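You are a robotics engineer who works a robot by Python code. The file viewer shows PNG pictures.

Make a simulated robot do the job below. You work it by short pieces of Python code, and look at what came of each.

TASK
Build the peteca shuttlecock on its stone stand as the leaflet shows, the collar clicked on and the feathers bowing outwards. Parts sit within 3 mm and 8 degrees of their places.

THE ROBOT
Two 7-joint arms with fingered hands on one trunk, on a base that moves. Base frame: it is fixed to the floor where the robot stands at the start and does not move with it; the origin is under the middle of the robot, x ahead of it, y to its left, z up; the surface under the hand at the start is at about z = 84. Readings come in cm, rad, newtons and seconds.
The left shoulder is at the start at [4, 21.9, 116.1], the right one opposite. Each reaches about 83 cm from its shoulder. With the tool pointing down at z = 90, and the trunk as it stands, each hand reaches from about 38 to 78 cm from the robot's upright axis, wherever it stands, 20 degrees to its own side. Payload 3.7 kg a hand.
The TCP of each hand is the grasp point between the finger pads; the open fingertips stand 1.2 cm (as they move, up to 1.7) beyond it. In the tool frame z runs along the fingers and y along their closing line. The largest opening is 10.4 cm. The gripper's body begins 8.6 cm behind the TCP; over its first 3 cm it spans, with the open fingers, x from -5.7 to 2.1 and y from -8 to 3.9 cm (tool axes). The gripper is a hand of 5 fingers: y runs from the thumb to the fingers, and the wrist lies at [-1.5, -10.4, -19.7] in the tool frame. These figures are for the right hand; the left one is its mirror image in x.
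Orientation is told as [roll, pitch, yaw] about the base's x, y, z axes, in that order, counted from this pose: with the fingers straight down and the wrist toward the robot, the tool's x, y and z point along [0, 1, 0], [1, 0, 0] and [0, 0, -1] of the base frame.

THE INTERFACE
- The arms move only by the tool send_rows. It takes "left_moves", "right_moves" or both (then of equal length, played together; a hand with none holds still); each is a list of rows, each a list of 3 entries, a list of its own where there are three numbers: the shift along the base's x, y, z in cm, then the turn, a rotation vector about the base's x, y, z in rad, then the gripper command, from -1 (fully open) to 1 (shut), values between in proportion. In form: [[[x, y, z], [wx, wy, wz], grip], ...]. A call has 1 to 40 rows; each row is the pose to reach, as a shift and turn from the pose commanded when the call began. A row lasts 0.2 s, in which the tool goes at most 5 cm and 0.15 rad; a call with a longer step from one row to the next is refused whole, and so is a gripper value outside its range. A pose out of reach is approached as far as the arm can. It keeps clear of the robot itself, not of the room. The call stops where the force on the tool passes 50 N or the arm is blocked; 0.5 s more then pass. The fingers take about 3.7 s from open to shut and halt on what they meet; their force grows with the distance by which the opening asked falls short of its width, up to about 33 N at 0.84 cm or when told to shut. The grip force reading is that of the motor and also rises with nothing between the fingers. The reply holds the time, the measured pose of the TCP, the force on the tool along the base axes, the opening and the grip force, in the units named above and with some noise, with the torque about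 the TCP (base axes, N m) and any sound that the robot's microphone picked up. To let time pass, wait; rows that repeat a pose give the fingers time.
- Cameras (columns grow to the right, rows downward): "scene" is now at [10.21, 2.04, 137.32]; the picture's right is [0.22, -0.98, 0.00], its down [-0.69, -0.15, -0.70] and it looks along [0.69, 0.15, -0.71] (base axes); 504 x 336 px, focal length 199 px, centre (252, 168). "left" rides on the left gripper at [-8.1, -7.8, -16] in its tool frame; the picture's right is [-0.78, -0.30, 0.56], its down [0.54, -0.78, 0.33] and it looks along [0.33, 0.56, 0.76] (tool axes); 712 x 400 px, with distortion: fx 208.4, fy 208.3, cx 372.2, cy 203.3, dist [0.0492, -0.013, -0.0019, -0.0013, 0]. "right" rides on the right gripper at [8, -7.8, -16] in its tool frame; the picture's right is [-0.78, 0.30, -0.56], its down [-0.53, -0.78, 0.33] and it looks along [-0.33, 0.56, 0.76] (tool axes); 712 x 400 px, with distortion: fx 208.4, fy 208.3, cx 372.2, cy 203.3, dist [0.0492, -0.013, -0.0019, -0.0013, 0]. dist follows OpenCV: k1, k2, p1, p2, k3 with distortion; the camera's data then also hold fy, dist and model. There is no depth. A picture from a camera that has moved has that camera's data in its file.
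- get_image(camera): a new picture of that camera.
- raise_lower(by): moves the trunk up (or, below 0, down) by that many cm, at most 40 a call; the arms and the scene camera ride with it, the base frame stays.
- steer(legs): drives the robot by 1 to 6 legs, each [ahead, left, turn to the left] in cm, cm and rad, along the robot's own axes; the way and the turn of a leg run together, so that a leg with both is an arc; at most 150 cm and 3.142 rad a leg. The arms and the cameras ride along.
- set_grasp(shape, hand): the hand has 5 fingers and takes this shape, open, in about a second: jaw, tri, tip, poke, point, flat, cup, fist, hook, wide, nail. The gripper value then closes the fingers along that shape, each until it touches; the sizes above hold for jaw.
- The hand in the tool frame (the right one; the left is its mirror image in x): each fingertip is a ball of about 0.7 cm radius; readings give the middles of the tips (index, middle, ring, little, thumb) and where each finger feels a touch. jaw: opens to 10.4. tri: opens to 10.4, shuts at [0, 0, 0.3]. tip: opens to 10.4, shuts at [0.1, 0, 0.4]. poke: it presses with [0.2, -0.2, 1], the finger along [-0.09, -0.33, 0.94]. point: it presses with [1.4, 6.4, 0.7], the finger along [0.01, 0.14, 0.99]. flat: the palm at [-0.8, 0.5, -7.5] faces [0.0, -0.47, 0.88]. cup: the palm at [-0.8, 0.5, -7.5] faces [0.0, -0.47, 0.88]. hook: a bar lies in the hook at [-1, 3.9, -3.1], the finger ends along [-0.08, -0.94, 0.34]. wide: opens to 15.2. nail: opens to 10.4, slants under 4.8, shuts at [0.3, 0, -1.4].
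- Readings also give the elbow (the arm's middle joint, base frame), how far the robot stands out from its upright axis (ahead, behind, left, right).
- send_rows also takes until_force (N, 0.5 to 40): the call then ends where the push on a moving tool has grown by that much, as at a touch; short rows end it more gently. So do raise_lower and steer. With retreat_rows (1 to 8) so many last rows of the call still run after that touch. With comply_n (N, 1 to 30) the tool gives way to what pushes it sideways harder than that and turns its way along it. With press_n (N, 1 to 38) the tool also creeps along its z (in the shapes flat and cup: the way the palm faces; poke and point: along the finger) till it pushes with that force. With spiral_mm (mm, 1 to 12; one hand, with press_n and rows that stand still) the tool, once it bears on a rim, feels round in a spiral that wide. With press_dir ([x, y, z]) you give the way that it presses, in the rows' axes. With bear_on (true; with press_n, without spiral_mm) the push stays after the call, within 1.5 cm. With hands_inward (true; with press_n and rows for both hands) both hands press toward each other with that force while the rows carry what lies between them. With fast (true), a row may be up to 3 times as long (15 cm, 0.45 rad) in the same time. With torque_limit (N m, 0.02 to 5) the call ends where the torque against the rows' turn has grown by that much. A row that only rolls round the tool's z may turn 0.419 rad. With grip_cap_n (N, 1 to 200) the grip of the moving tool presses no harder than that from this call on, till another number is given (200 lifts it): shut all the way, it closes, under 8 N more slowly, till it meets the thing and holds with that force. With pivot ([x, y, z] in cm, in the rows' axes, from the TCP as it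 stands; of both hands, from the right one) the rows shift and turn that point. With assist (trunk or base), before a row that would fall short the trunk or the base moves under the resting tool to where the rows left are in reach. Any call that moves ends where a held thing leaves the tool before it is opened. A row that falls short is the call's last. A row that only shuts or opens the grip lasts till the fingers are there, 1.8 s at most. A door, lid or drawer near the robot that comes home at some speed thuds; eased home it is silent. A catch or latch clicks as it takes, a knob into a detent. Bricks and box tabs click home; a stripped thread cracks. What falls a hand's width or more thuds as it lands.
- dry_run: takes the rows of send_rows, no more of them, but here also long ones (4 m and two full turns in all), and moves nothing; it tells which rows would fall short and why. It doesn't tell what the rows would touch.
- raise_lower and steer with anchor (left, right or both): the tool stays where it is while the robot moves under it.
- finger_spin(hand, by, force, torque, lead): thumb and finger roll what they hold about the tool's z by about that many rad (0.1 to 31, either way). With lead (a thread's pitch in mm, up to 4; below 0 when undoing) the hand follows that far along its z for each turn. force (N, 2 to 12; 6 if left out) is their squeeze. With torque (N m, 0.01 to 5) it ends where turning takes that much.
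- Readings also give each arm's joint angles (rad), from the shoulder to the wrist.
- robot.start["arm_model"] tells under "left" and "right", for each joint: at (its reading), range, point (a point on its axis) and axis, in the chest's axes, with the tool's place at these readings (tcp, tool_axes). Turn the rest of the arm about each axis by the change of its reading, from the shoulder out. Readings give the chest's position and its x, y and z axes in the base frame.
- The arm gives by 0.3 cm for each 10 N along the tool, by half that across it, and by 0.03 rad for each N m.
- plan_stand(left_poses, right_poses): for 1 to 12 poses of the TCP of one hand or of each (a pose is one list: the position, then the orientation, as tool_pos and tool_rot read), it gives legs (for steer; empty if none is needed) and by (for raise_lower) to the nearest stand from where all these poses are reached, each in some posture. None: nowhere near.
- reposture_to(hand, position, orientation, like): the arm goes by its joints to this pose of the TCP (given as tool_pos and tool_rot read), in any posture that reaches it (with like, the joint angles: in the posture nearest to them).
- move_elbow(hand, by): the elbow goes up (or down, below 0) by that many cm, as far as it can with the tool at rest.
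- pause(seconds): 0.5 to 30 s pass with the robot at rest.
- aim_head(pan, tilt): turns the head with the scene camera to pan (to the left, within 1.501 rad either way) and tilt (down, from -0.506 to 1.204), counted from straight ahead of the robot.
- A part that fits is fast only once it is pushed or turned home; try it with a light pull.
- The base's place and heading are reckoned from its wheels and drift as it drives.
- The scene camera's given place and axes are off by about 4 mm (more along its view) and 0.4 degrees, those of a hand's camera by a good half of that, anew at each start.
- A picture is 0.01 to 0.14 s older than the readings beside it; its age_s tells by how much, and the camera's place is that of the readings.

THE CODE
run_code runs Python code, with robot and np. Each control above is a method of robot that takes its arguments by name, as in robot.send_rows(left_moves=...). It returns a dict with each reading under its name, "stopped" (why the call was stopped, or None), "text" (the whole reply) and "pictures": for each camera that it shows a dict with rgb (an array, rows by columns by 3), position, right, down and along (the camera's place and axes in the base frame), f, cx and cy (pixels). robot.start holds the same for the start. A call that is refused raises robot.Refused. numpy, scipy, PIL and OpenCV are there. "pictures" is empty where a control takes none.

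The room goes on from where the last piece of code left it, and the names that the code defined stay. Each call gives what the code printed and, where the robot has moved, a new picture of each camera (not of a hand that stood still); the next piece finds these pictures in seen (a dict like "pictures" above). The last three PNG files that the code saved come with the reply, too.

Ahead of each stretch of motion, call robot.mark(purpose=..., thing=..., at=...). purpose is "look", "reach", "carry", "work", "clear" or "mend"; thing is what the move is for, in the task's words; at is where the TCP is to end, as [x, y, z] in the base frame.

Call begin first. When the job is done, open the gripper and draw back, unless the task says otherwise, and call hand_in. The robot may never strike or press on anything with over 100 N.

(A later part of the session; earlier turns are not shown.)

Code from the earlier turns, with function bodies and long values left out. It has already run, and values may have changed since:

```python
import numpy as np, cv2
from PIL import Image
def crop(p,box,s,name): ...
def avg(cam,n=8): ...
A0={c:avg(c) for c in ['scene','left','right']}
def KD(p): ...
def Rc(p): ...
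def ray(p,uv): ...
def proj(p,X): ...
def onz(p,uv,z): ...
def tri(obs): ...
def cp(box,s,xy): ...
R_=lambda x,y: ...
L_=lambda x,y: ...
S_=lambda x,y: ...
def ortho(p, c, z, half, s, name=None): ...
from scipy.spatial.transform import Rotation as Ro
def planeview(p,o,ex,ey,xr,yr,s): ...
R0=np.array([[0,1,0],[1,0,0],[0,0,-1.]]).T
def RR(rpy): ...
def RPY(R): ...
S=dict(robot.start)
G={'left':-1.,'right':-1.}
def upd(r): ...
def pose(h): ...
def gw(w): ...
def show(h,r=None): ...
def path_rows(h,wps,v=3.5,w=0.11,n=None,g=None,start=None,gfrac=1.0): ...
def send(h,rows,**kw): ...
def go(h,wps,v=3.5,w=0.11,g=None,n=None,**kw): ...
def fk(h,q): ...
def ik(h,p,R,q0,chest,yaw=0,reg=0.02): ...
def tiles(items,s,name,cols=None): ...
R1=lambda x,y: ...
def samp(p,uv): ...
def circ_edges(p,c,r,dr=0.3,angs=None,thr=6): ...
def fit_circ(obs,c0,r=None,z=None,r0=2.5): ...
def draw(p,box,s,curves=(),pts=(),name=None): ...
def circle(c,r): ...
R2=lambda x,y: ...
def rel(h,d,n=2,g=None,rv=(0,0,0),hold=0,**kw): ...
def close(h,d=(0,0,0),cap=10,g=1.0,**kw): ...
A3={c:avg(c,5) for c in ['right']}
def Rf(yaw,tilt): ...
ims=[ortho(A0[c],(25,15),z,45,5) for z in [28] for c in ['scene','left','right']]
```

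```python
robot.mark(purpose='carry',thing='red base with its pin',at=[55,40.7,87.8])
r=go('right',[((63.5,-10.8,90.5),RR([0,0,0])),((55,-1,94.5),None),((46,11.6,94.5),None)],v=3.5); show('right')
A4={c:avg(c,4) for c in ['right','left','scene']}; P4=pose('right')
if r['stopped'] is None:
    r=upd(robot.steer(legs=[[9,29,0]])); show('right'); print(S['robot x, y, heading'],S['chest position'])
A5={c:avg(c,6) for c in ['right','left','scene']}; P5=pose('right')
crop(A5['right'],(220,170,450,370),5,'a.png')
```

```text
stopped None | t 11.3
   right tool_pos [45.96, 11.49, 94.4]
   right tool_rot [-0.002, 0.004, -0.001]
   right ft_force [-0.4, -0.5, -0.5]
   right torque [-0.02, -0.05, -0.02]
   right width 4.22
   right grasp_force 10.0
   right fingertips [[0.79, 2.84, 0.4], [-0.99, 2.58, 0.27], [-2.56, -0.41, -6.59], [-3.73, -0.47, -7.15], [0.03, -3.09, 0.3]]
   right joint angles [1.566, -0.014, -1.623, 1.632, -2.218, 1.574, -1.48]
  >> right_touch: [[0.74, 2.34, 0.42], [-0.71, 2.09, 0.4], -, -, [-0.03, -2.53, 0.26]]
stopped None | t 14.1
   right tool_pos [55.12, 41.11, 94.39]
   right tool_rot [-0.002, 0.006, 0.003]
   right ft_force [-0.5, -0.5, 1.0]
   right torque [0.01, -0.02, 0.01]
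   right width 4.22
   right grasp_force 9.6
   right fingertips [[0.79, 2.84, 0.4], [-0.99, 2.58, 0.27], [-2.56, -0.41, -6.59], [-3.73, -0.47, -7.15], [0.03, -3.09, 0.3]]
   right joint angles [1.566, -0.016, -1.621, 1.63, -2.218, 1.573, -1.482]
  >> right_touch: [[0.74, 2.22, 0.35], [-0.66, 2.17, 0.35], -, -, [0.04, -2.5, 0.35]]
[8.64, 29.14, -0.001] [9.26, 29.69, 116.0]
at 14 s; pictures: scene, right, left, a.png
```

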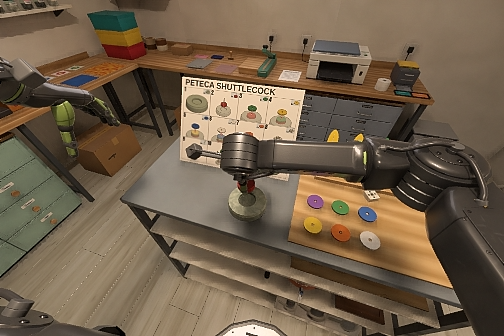

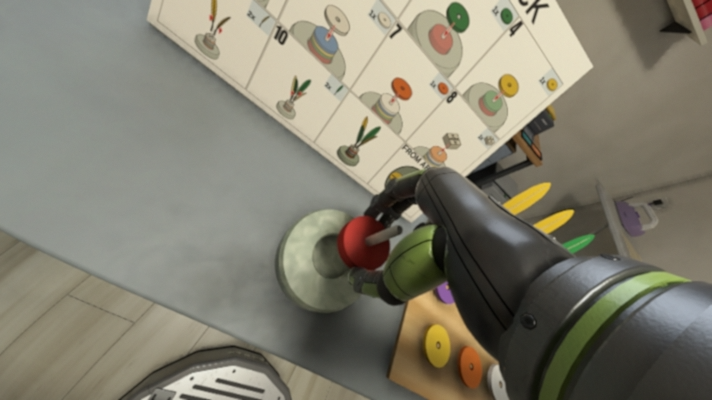

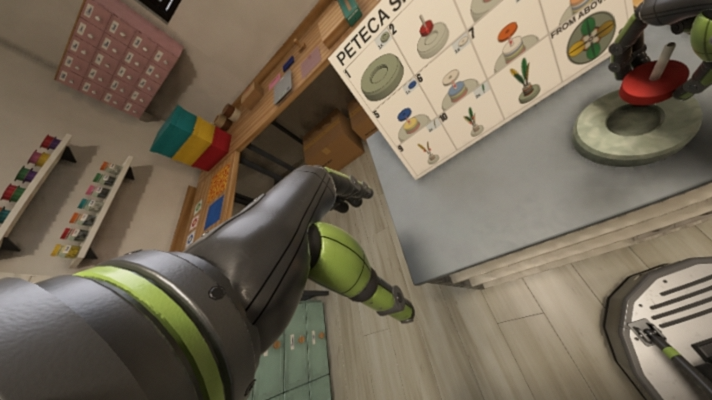

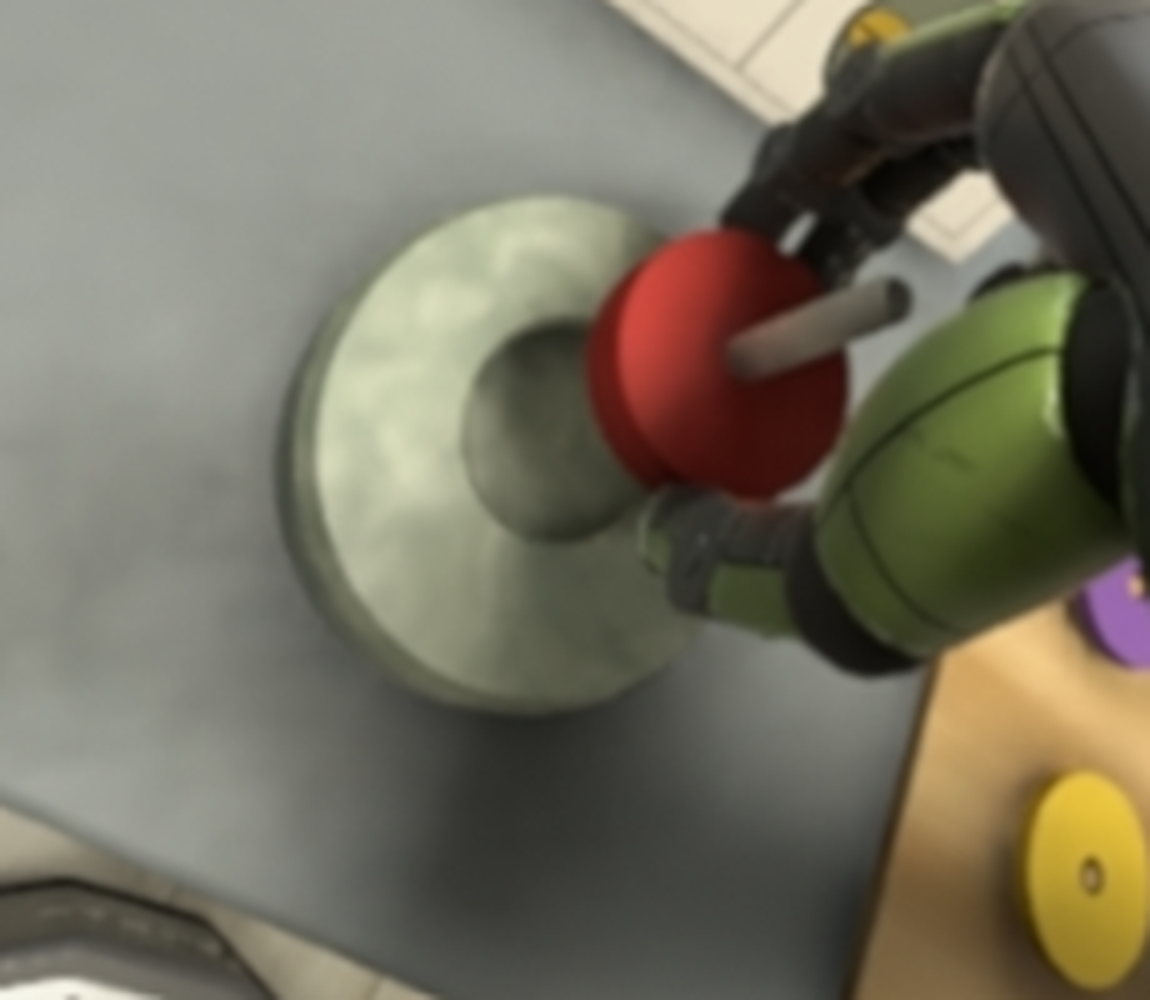

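```python
def vcam(p,target,fov,n=(900,700),up=(0,0,1),name=None):
    """re-render p as a pinhole camera looking at target; returns a camera dict"""
    a=np.array(target,float)-p['position'];a/=np.linalg.norm(a); rt=np.cross(a,up);rt/=np.linalg.norm(rt);dn=np.cross(a,rt)
    f=n[0]/2/np.tan(np.radians(fov)/2); cx,cy=(n[0]-1)/2,(n[1]-1)/2
    U,V=np.meshgrid((np.arange(n[0])-cx)/f,(np.arange(n[1])-cy)/f)
    X=p['position']+a+U[...,None]*rt+V[...,None]*dn
    uv=proj(p,X.reshape(-1,3)).astype(np.float32).reshape(n[1],n[0],2)
    im=cv2.remap(p['rgb'],uv[...,0],uv[...,1],cv2.INTER_CUBIC)
    if name: Image.fromarray(im).save(name)
    return dict(position=p['position'],right=rt,down=dn,along=a,f=f,cx=cx,cy=cy,rgb=im)
vcam(A5['right'],(72,52,92),70,(1400,800),name='a.png')
crop(A5['scene'],(175,72,310,180),9,'c.png')
ims=[ortho(A5[c],(55,41),86.8,7,32) for c in ['scene','left','right']]
Image.fromarray(np.hstack(ims)).save('b.png')
for z in [86.5,86.8,87.1]:
  for c,an in [('right',range(10,200,5)),('left',range(0,360,5)),('scene',range(0,360,5))]:
    e=circ_edges(A5[c],(55,41,z),2.75,dr=.5,angs=an); print(z,c,len(e),fit_circ([(A5[c],e)],(55,41,z),z=z))
p=A5['right'];pp,Rr=P5
c=pp+Rr@np.array([0.2,0,0.1]); e=circ_edges(p,c,2.5,dr=.25,angs=list(range(20,160,5))+list(range(-160,-100,5))+list(range(-60,-30,5)))
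cc=fit_circ([(p,e)],c,r=2.5);print(cc,Rr.T@(cc[0]-pp))
cc=fit_circ([(p,e)],c,z=pp[2]-.1);print(cc,Rr.T@(cc[0]-pp))
```

```text
86.5 right 38 (array([54.98, 41.04, 86.5 ]), 2.7, 0.01)
86.5 left 72 (array([55.04, 41.29, 86.5 ]), 2.719, 0.024)
86.5 scene 72 (array([54.84, 41.02, 86.5 ]), 2.737, 0.03)
86.8 right 37 (array([54.88, 41.13, 86.8 ]), 2.678, 0.014)
86.8 left 70 (array([54.93, 41.46, 86.8 ]), 2.707, 0.023)
86.8 scene 72 (array([54.63, 40.97, 86.8 ]), 2.724, 0.03)
87.1 right 37 (array([54.79, 41.25, 87.1 ]), 2.633, 0.012)
87.1 left 62 (array([54.83, 41.6 , 87.1 ]), 2.67, 0.037)
87.1 scene 72 (array([54.48, 40.9 , 87.1 ]), 2.694, 0.042)
(array([55.12, 41.27, 94.35]), 2.5, 0.015) [0.16 0.   0.04]
(array([55.15, 41.24, 94.29]), 2.508, 0.014) [0.13 0.03 0.1 ]
at 14 s; pictures: a.png, c.png, b.png
```

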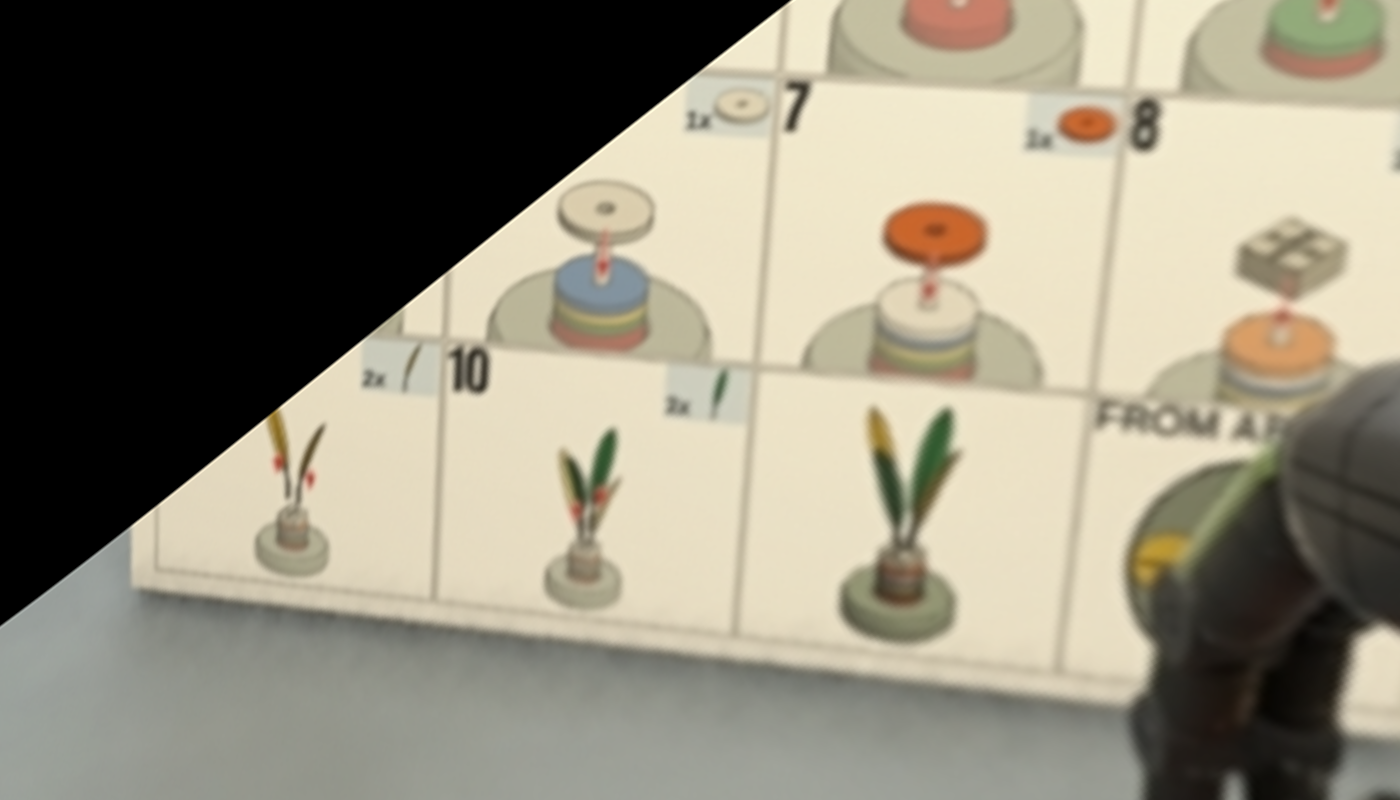

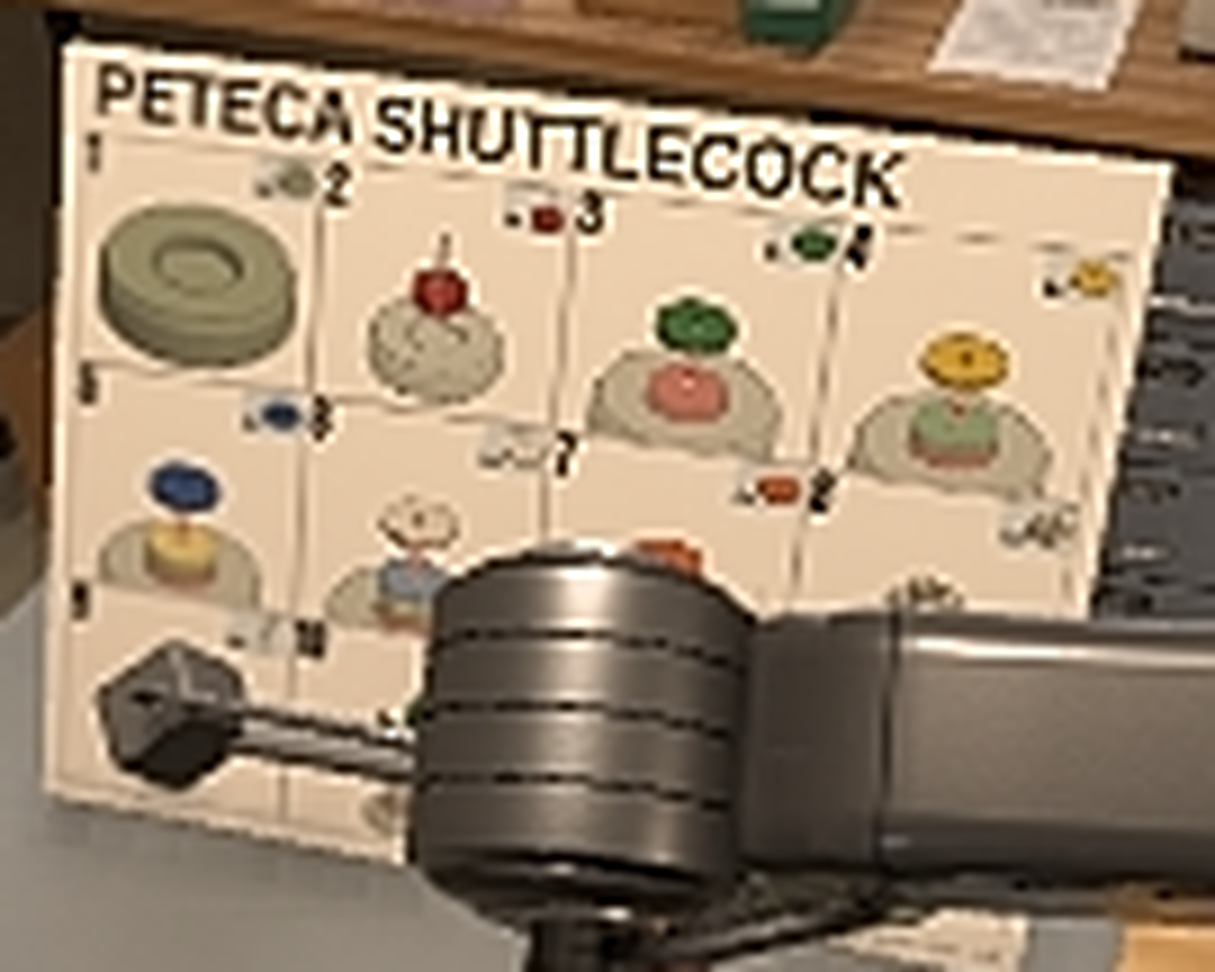

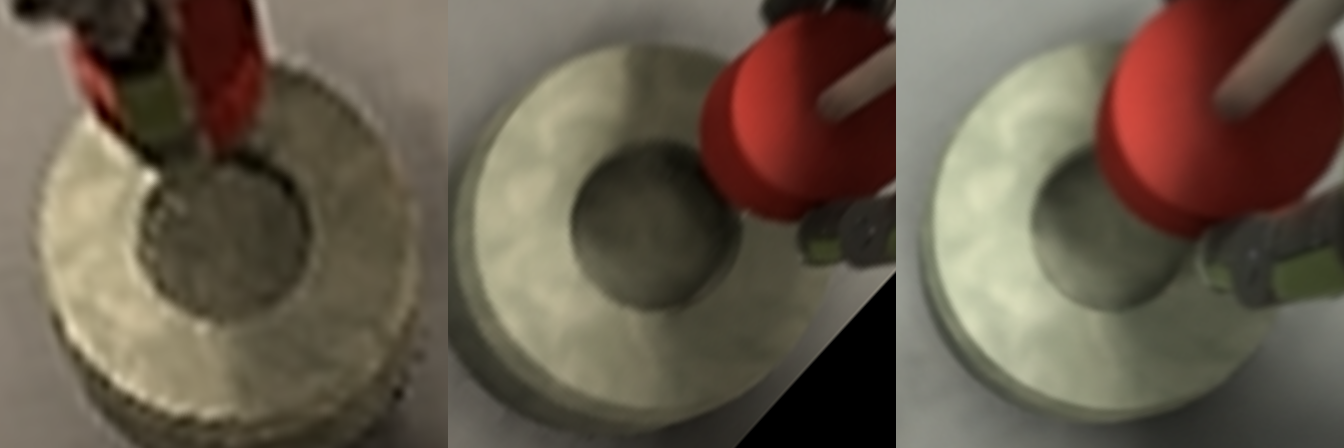

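```python
RD=RR([0,0,0])
r=go('right',[((54.98,40.9,88.8),RD)],v=2); show('right')
A6={c:avg(c,4) for c in ['right','left','scene']}; P6=pose('right')
r=rel('right',(0,0,-1.8),n=6,until_force=2.5); show('right')
A7={c:avg(c,4) for c in ['right','left','scene']}; P7=pose('right')
Image.fromarray(np.hstack([vcam(A7['right'],(55,41,87),40,(650,650))['rgb'],vcam(A7['left'],(55,41,87),17,(650,650))['rgb']])).save('a.png')
```

```text
stopped None | t 15.4
   right tool_pos [54.74, 40.9, 88.81]
   right tool_rot [-0.001, -0.002, 0.006]
   right ft_force [0.0, -0.1, -0.9]
   right torque [-0.05, -0.01, 0.0]
   right width 4.16
   right grasp_force 9.6
   right fingertips [[0.79, 2.84, 0.4], [-0.85, 2.54, 0.42], [-2.56, -0.41, -6.59], [-3.73, -0.47, -7.15], [0.11, -3.13, 0.32]]
   right joint angles [1.482, -0.017, -1.719, 1.62, -2.316, 1.503, -1.422]
  >> right_touch: [[0.83, 2.25, 0.38], [-0.71, 2.12, 0.41], -, -, [-0.01, -2.61, 0.35]]
stopped stopped in row 4 (right hand): the force on the tool changed by as much as was asked; the commanded pose now lies on the row's line, as far along as the tool got | t 16.8
   right tool_pos [54.9, 40.82, 88.16]
   right tool_rot [-0.001, -0.001, 0.004]
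   right ft_force [0.2, 0.8, 0.5]
   right torque [0.02, 0.02, 0.0]
   right width 4.12
   right grasp_force 9.7
   right fingertips [[0.88, 2.73, 0.35], [-0.85, 2.54, 0.42], [-2.56, -0.41, -6.59], [-3.73, -0.47, -7.15], [0.11, -3.13, 0.32]]
   right joint angles [1.473, -0.019, -1.73, 1.611, -2.323, 1.492, -1.419]
  >> right_touch: [[0.74, 2.26, 0.33], [-0.71, 2.11, 0.41], -, -, [0.1, -2.66, 0.47]]
at 17 s; pictures: scene, right, a.png
```

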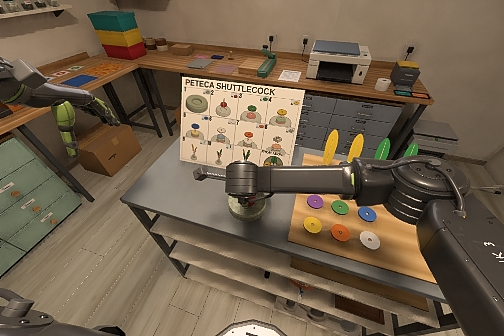

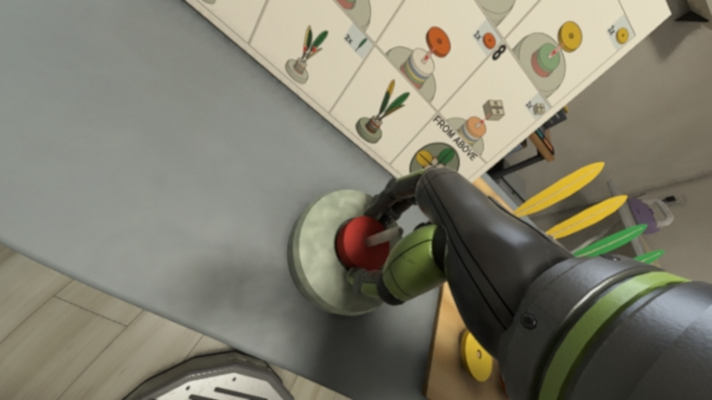

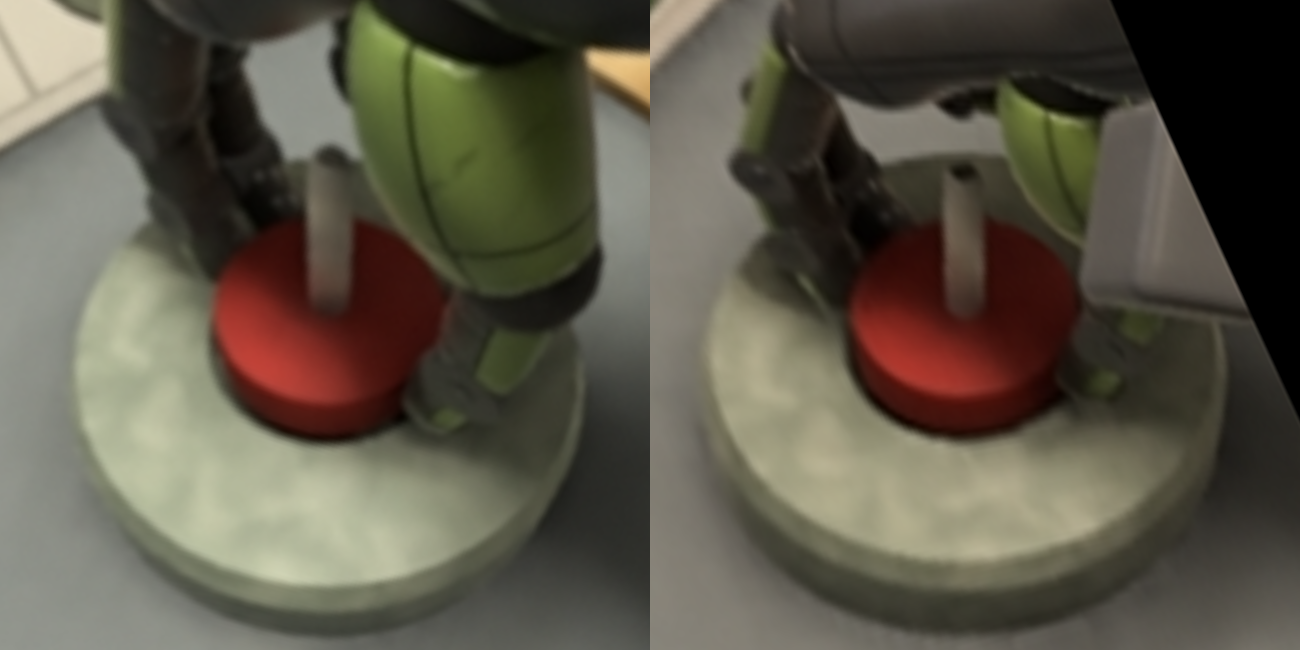

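```python
for z in [86.5,86.8,87.0]:
  for nm,A in [('5',A5),('6',A6),('7',A7)]:
    p=A['right']; c0=onz(p,proj(p,(54.98,41.05,86.5)),z)
    e=circ_edges(p,c0,5.7,dr=.25,angs=range(15,150,3),thr=3); print(z,nm,len(e),fit_circ([(p,e)],c0,z=z,r0=5.7))
p=A7['right'];pp,Rr=P7
c=pp+Rr@np.array([0.15,0,0.07]); e=circ_edges(p,c,2.5,dr=.2,angs=list(range(20,160,5))+list(range(-160,-100,5))+list(range(-60,-30,5)))
cc=fit_circ([(p,e)],c,r=2.5);print(cc,Rr.T@(cc[0]-pp))
v=vcam(p,(55,41,87),36,(900,900))
draw(v,(0,0,900,900),1,curves=[circle(cc[0],2.5),circle(cc[0]-[0,0,1.4],2.5)],name='a.png')
```

```text
86.5 5 45 (array([55.06, 40.94, 86.5 ]), 5.86, 0.006)
86.5 6 45 (array([55.07, 40.82, 86.5 ]), 5.897, 0.008)
86.5 7 45 (array([54.93, 40.97, 86.5 ]), 5.829, 0.008)
86.8 5 45 (array([54.97, 41.04, 86.8 ]), 5.785, 0.007)
86.8 6 45 (array([54.94, 40.96, 86.8 ]), 5.793, 0.008)
86.8 7 45 (array([54.8, 41.1, 86.8]), 5.731, 0.009)
87.0 5 45 (array([54.9 , 41.11, 87.  ]), 5.736, 0.008)
87.0 6 45 (array([54.85, 41.05, 87.  ]), 5.729, 0.007)
87.0 7 45 (array([54.71, 41.2 , 87.  ]), 5.664, 0.008)
(array([54.86, 41.03, 88.06]), 2.5, 0.007) [ 0.21 -0.04  0.1 ]
at 17 s; pictures: a.png
```

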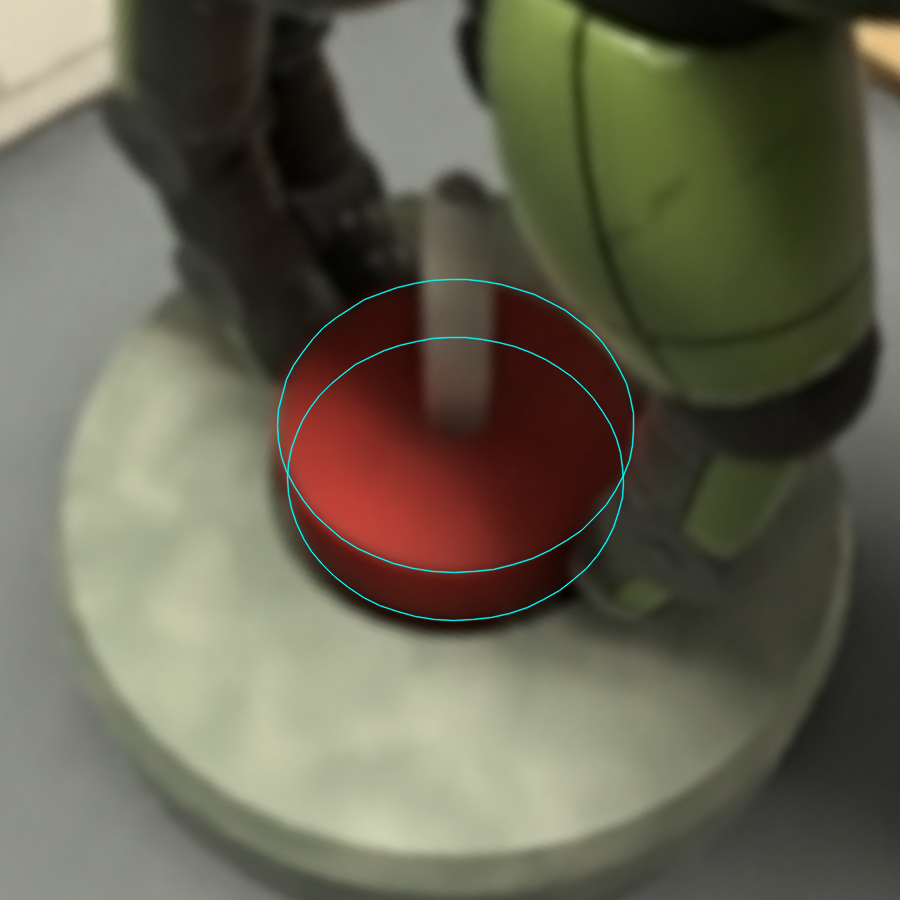

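```python
r=rel('right',(0,0,-0.6),n=4,until_force=4); show('right')
```

```text
stopped stopped in row 4 (right hand): the force on the tool changed by as much as was asked; the commanded pose now lies on the row's line, as far along as the tool got | t 18.1
   right tool_pos [54.91, 40.78, 88.16]
   right tool_rot [-0.001, -0.001, 0.004]
   right ft_force [0.6, 1.2, 1.3]
   right torque [-0.02, 0.0, -0.01]
   right width 4.13
   right grasp_force 10.2
   right fingertips [[0.88, 2.73, 0.35], [-0.85, 2.54, 0.42], [-2.56, -0.41, -6.59], [-3.73, -0.47, -7.15], [0.11, -3.13, 0.32]]
   right joint angles [1.473, -0.019, -1.73, 1.611, -2.323, 1.492, -1.419]
  >> right_touch: [[0.82, 2.3, 0.43], [-0.71, 2.13, 0.44], -, -, [0.16, -2.67, 0.43]]
at 18 s; pictures: scene
```

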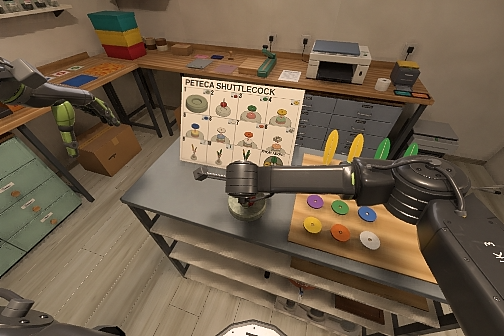

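```python
robot.mark(purpose='clear',thing='red base with its pin',at=[54.9,40.8,95])
def opn(h,w): return send(h,[[[0,0,0],[0,0,0],gw(w)]])
opn('right',6.2); 
r=go('right',[((54.9,40.8,95),RD)],v=3); show('right')
A8={c:avg(c,6) for c in ['right','left','scene']}; P8=pose('right')
Image.fromarray(np.hstack([vcam(A8['right'],(55,41,88),30,(500,600))['rgb'],vcam(A8['left'],(55,41,88),16,(500,600))['rgb'],vcam(A8['scene'],(55,41,88),13,(500,600))['rgb']])).save('a.png')
```

```text
stopped None | t 20.6
   right tool_pos [54.92, 40.94, 95.07]
   right tool_rot [0.001, -0.002, -0.004]
   right ft_force [0.1, 0.0, 0.1]
   right torque [0.01, 0.02, 0.01]
   right width 6.32
   right grasp_force 0.1
   right fingertips [[0.92, 3.81, 0.33], [-0.87, 3.78, 0.39], [-2.48, -0.7, -5.48], [-3.64, -0.79, -6.17], [0.05, -3.91, 0.29]]
   right joint angles [1.59, -0.01, -1.628, 1.644, -2.201, 1.576, -1.463]
at 21 s; pictures: scene, right, a.png
```

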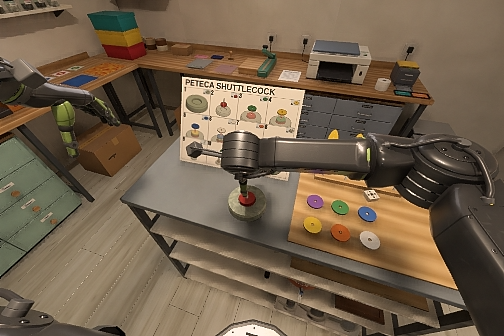

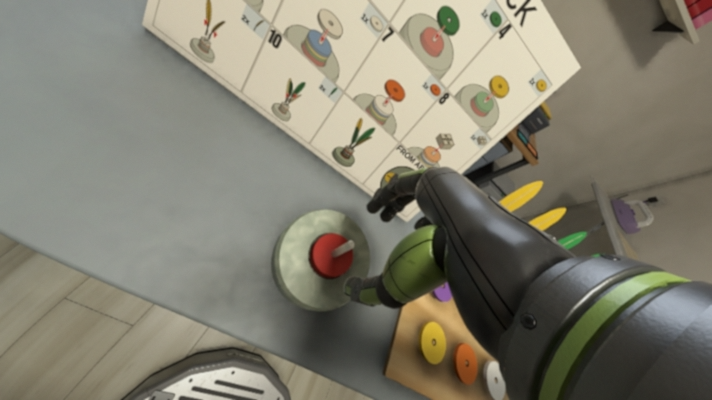

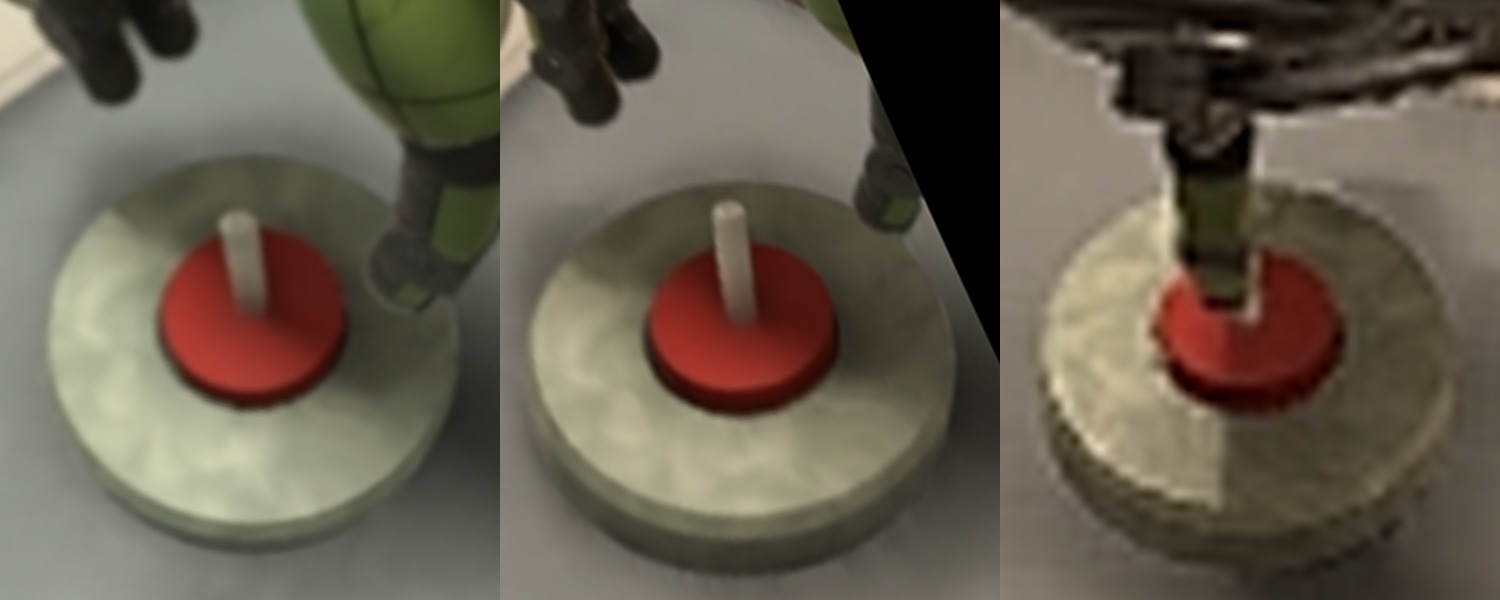

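```python
ims=[]
for c,fov in [('right',19),('left',10),('scene',8)]:
    p=A8[c]; z=86.8
    c0=np.array([54.9,41.1,z]); 
    for it in range(2):
        e=circ_edges(p,c0,5.78,dr=.3 if it else .5,angs=range(0,360,4),thr=3); f=fit_circ([(p,e)],c0,z=z,r0=5.78); c0=f[0]
    print(c,'stand',f)
    c1=c0+[0,0,1.0]; e=circ_edges(p,c1,2.5,dr=.25); f1=fit_circ([(p,e)],c1,z=c1[2]); print('  base',f1,f1[0]-c0)
    v=vcam(p,c0+[0,0,1.3],fov,(520,620)); ims.append(draw(v,(0,0,520,620),1,curves=[circle(c0,2.7),[c0+[0,0,1],c0+[0,0,5.3]]]))
Image.fromarray(np.hstack(ims)).save('a.png')
Image.fromarray(np.hstack([vcam(A0['left'],(55,41,86.5),10,(500,500))['rgb'],vcam(A4['right'],(55,41,86.5),13,(500,500))['rgb'],vcam(A5['left'],(55,41.3,86.5),10,(500,500))['rgb']])).save('b.png')
```

```text
right stand (array([54.91, 41.04, 86.8 ]), 5.711, 0.009)
  base (array([54.91, 41.03, 87.8 ]), 2.502, 0.03) [-0.   -0.01  1.  ]
left stand (array([55.04, 41.44, 86.8 ]), 5.682, 0.024)
  base (array([55.02, 41.41, 87.8 ]), 2.529, 0.073) [-0.01 -0.03  1.  ]
scene stand (array([54.6, 41. , 86.8]), 5.739, 0.036)
  base (array([54.61, 41.01, 87.8 ]), 2.441, 0.06) [0.02 0.01 1.  ]
at 21 s; pictures: a.png, b.png
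```

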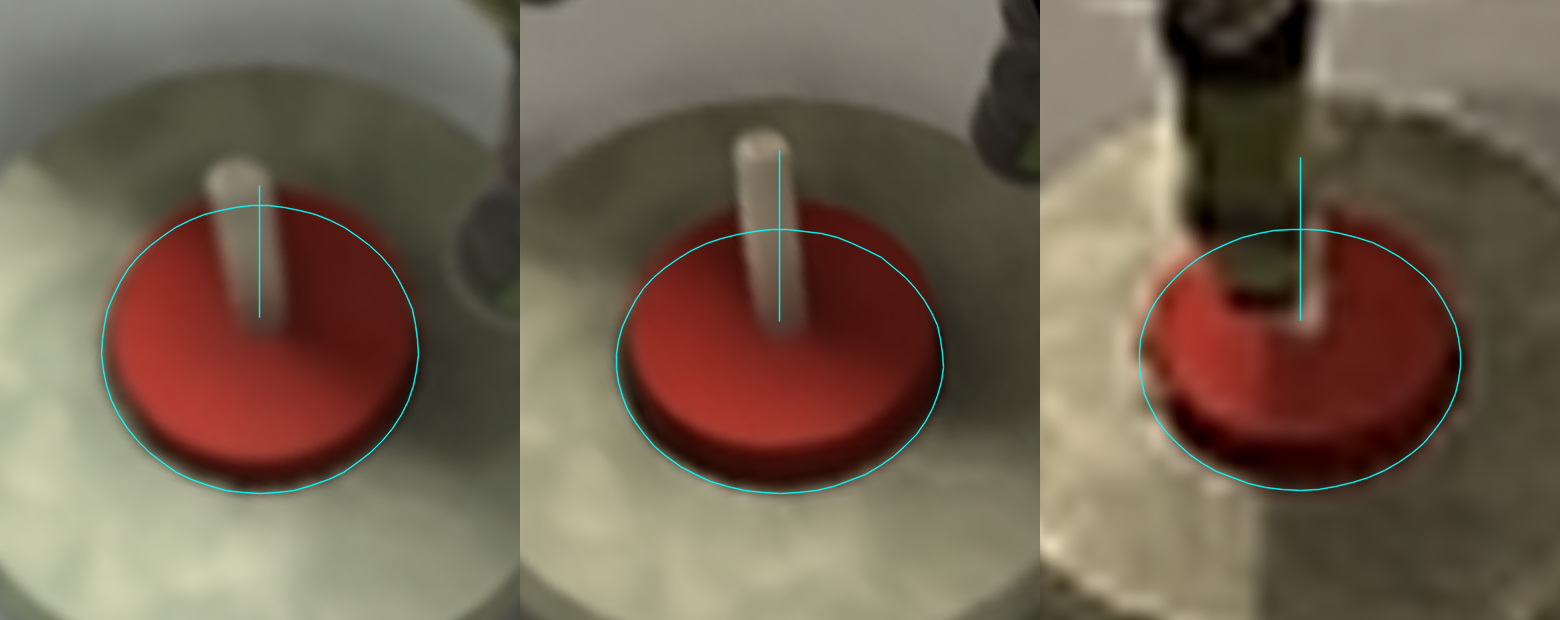

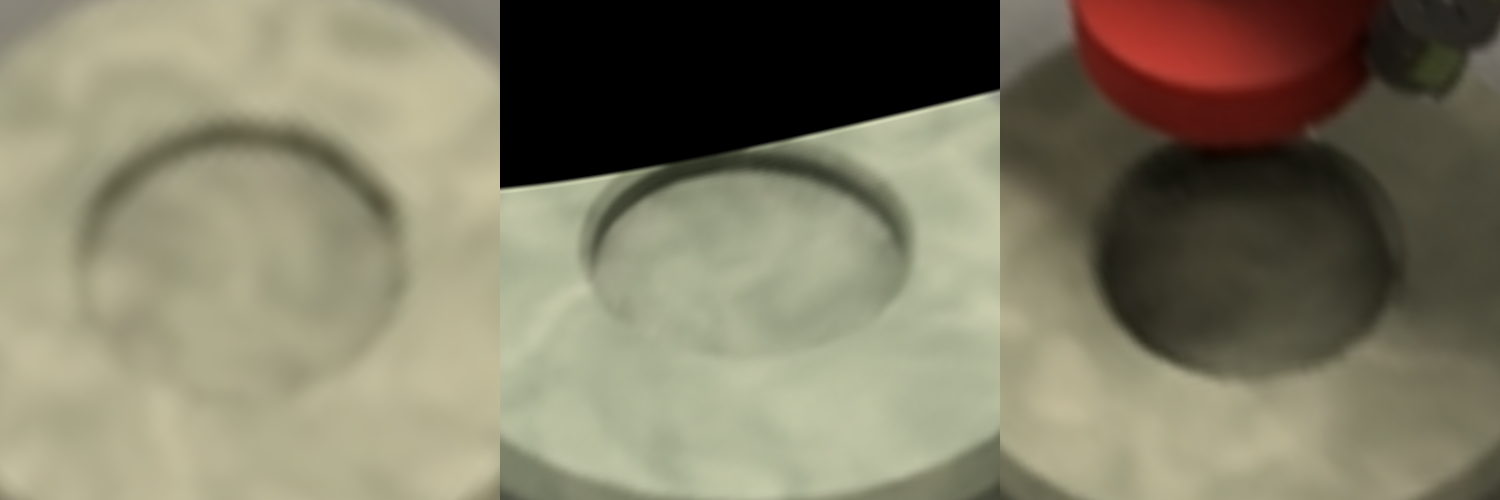

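```python
robot.mark(purpose='mend',thing='red base, cocked in the stand',at=[57.7,39.7,88.9])
r=go('right',[((57.0,39.7,92.5),RD),((57.45,39.42,89.9),RD)],v=2.2); show('right')
r=rel('right',(0,0,-1.2),n=6,until_force=2.5); show('right')
T={c:avg(c,4) for c in ['right','left']}
Image.fromarray(np.hstack([vcam(T['right'],(55,41,88),36,(650,650))['rgb'],vcam(T['left'],(55,41.4,88),16,(650,650))['rgb']])).save('a.png')
```

```text
stopped None | t 22.0
   right tool_pos [57.36, 39.5, 89.86]
   right tool_rot [-0.004, 0.003, 0.003]
   right ft_force [0.5, 0.8, -0.5]
   right torque [0.01, -0.02, -0.03]
   right width 6.32
   right grasp_force 0.1
   right fingertips [[0.92, 3.81, 0.33], [-0.87, 3.78, 0.39], [-2.48, -0.7, -5.48], [-3.64, -0.79, -6.17], [0.05, -3.91, 0.29]]
   right joint angles [1.513, 0.024, -1.712, 1.581, -2.281, 1.454, -1.491]
stopped stopped in row 6 (right hand): the force on the tool changed by as much as was asked; the commanded pose now lies on the row's line, as far along as the tool got | t 23.8
   right tool_pos [57.3, 39.45, 89.1]
   right tool_rot [-0.002, 0.004, 0.005]
   right ft_force [-0.8, -0.6, 1.2]
   right torque [0.01, 0.07, 0.01]
   right width 6.25
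   right grasp_force 0.1
   right fingertips [[0.92, 3.81, 0.33], [-0.87, 3.78, 0.39], [-2.48, -0.7, -5.48], [-3.64, -0.79, -6.17], [0.05, -3.91, 0.29]]
   right joint angles [1.501, 0.023, -1.724, 1.574, -2.292, 1.442, -1.485]
  >> right_touch: [-, -, -, -, [0.41, -4.36, 1.21]]
at 25 s; pictures: scene, right, a.png
```

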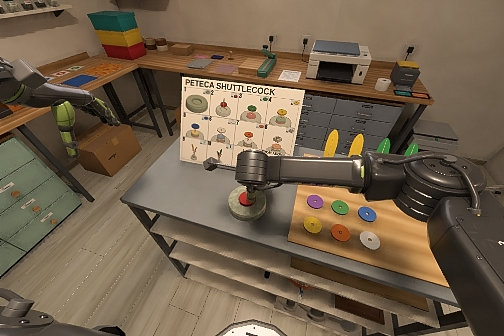

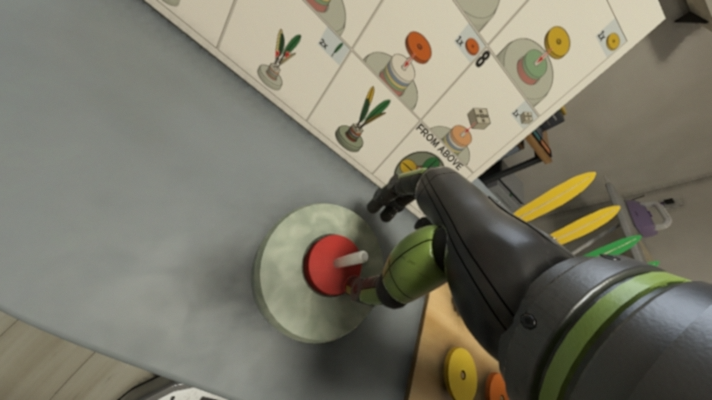

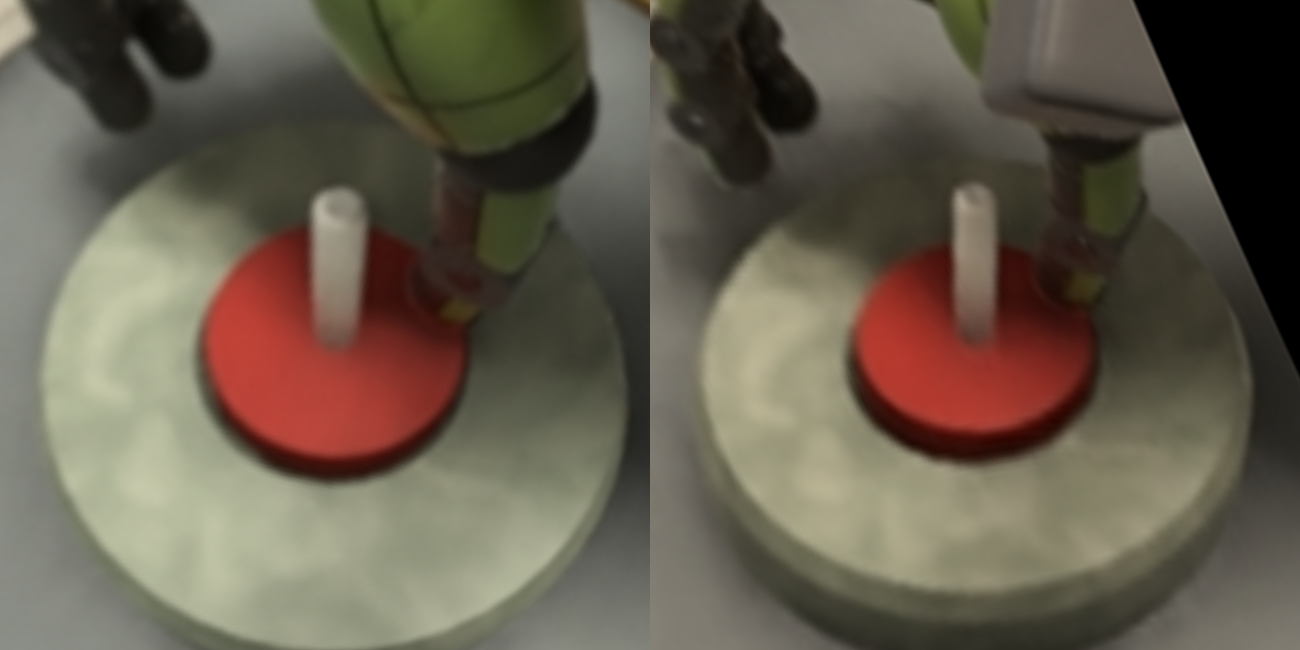

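```python
A9=T;P9=pose('right')
D0={'purple':(59.85,20.22),'green':(59.3,12.72),'blue':(58.6,5.1),'yellow':(51.29,20.95),'orange':(50.65,13.39),'white':(50.15,5.87)}
for k,xy in D0.items():
    c=np.r_[xy,85.65]; obs=[]
    for p in [A0['left'],A0['right'],A4['right']]:
        cc=c
        for it in range(2):
            e=circ_edges(p,cc,2.5,dr=.3 if it==0 else .15); cc=fit_circ([(p,e)],cc,z=c[2])[0]
        obs.append((p,e))
    print(k,fit_circ(obs,c),fit_circ(obs[2:],c,r=2.5))
robot.mark(purpose='reach',thing='green disc',at=[59.2,12.6,86.1])
r=go('right',[((56.6,39.2,94.8),RD),((57,28,96),None),((59.1,13.5,93),None),((59.2,12.7,89),None)],v=3.6); show('right')
T={c:avg(c,4) for c in ['right','scene']};PT=pose('right')
vcam(T['right'],(59.2,12.7,86),50,(1000,800),name='a.png')
p=T['right'];cc=np.array([59.2,12.7,85.65])
for it in range(2):
    e=circ_edges(p,cc,2.5,dr=.3 if it==0 else .15); cc=fit_circ([(p,e)],cc,z=85.65)[0]
print(cc,fit_circ([(p,e)],cc,r=2.5))
```

```text
purple (array([59.78, 20.22, 85.7 ]), 2.525, 0.051) (array([59.63, 20.18, 85.87]), 2.5, 0.013)
green (array([59.33, 12.77, 85.61]), 2.532, 0.054) (array([59.14, 12.75, 85.84]), 2.5, 0.018)
blue (array([58.56,  5.12, 85.66]), 2.503, 0.032) (array([58.83,  4.86, 85.51]), 2.5, 0.026)
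yellow (array([51.29, 20.92, 85.66]), 2.55, 0.043) (array([51.04, 20.89, 86.14]), 2.5, 0.012)
orange (array([50.62, 13.37, 85.58]), 2.525, 0.036) (array([50.46, 13.41, 85.93]), 2.5, 0.016)
white (array([50.08,  5.92, 85.7 ]), 2.532, 0.053) (array([50.72,  5.13, 84.4 ]), 2.5, 0.009)
stopped None | t 27.5
   right tool_pos [59.26, 12.64, 88.94]
   right tool_rot [0.006, 0.005, -0.005]
   right ft_force [-0.3, 0.0, 0.4]
   right torque [0.0, 0.02, 0.0]
   right width 6.26
   right grasp_force 0.0
   right fingertips [[0.92, 3.81, 0.33], [-0.87, 3.78, 0.39], [-2.48, -0.7, -5.48], [-3.64, -0.79, -6.17], [0.05, -3.91, 0.29]]
   right joint angles [1.499, 0.84, -1.731, 1.991, -2.339, 1.19, -1.784]
[59.19 12.83 85.65] (array([59.12, 12.9 , 85.83]), 2.5, 0.018)
at 28 s; pictures: scene, right, a.png
```

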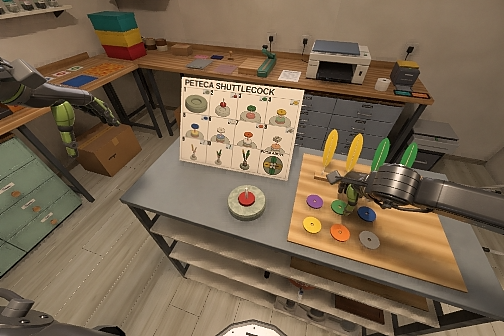

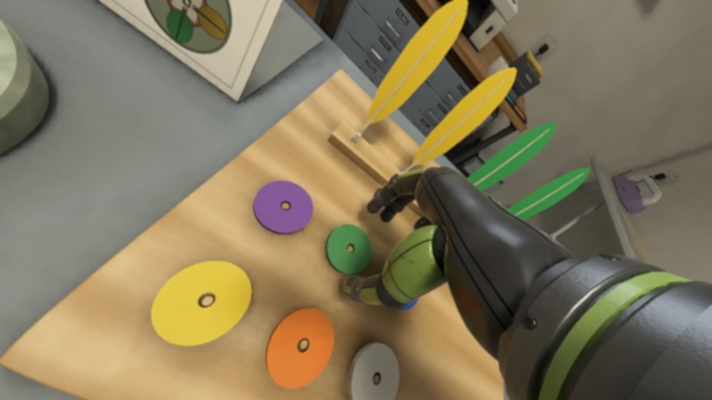

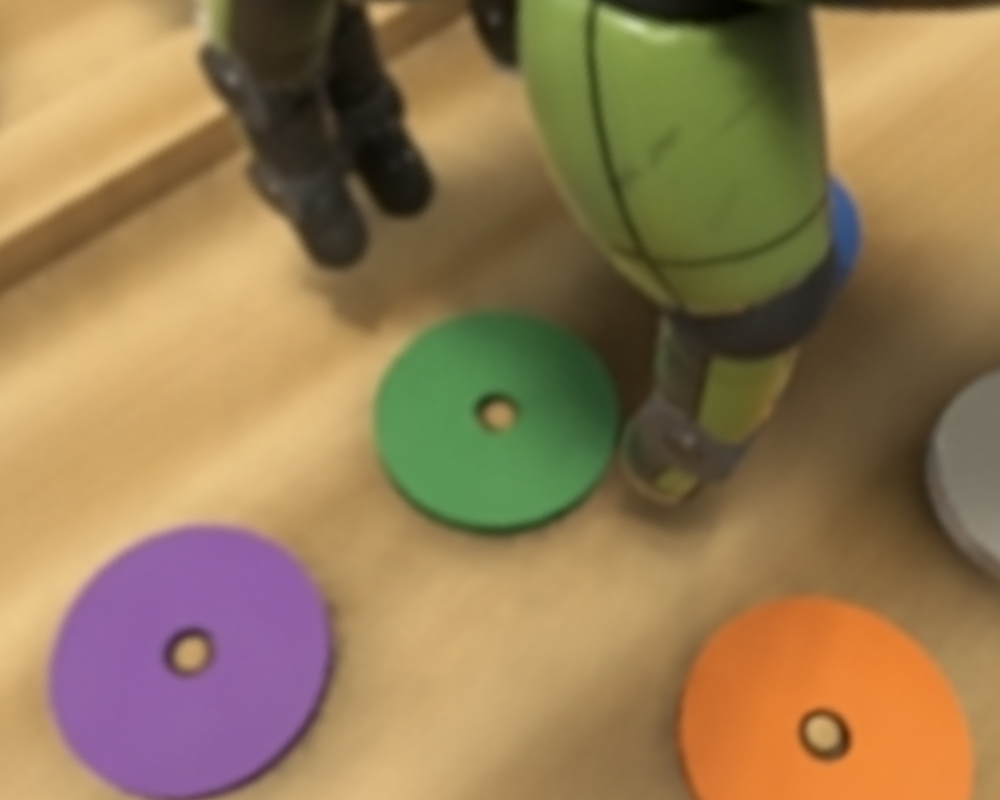

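```python
A10=T;P10=PT
r=go('right',[((59.14,12.72,86.1),RD)],v=1.6); show('right')
r=close('right',cap=10); show('right')
T={c:avg(c,4) for c in ['right']};PT=pose('right')
vcam(T['right'],PT[0],36,(800,700),name='a.png')
```

```text
stopped None | t 28.7
   right tool_pos [59.13, 12.69, 86.09]
   right tool_rot [-0.004, -0.003, 0.004]
   right ft_force [-0.2, -0.2, -0.2]
   right torque [0.01, -0.03, 0.0]
   right width 6.26
   right grasp_force 0.1
   right fingertips [[0.92, 3.81, 0.33], [-0.87, 3.78, 0.39], [-2.48, -0.7, -5.48], [-3.64, -0.79, -6.17], [0.05, -3.91, 0.29]]
   right joint angles [1.442, 0.824, -1.758, 1.97, -2.423, 1.157, -1.754]
stopped None | t 30.6
   right tool_pos [59.13, 12.66, 86.1]
   right tool_rot [-0.004, -0.003, 0.002]
   right ft_force [-0.6, -0.1, -0.1]
   right torque [-0.02, -0.04, 0.01]
   right width 3.89
   right grasp_force 9.9
   right fingertips [[0.86, 2.66, 0.43], [-0.91, 2.39, 0.37], [-2.5, -0.71, -6.12], [-3.62, -0.75, -6.78], [-0.03, -3.07, 0.25]]
   right joint angles [1.442, 0.824, -1.756, 1.97, -2.423, 1.159, -1.754]
  >> left_mean force: [-0.1, 0.07, -0.03]
  >> right_mean force: [-0.22, 0.01, 0.08]
  >> right_touch: [[0.95, 2.15, 0.36], [-0.5, 1.99, 0.37], -, -, [0.03, -2.52, 0.37]]
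at 31 s; pictures: scene, right, a.png
```

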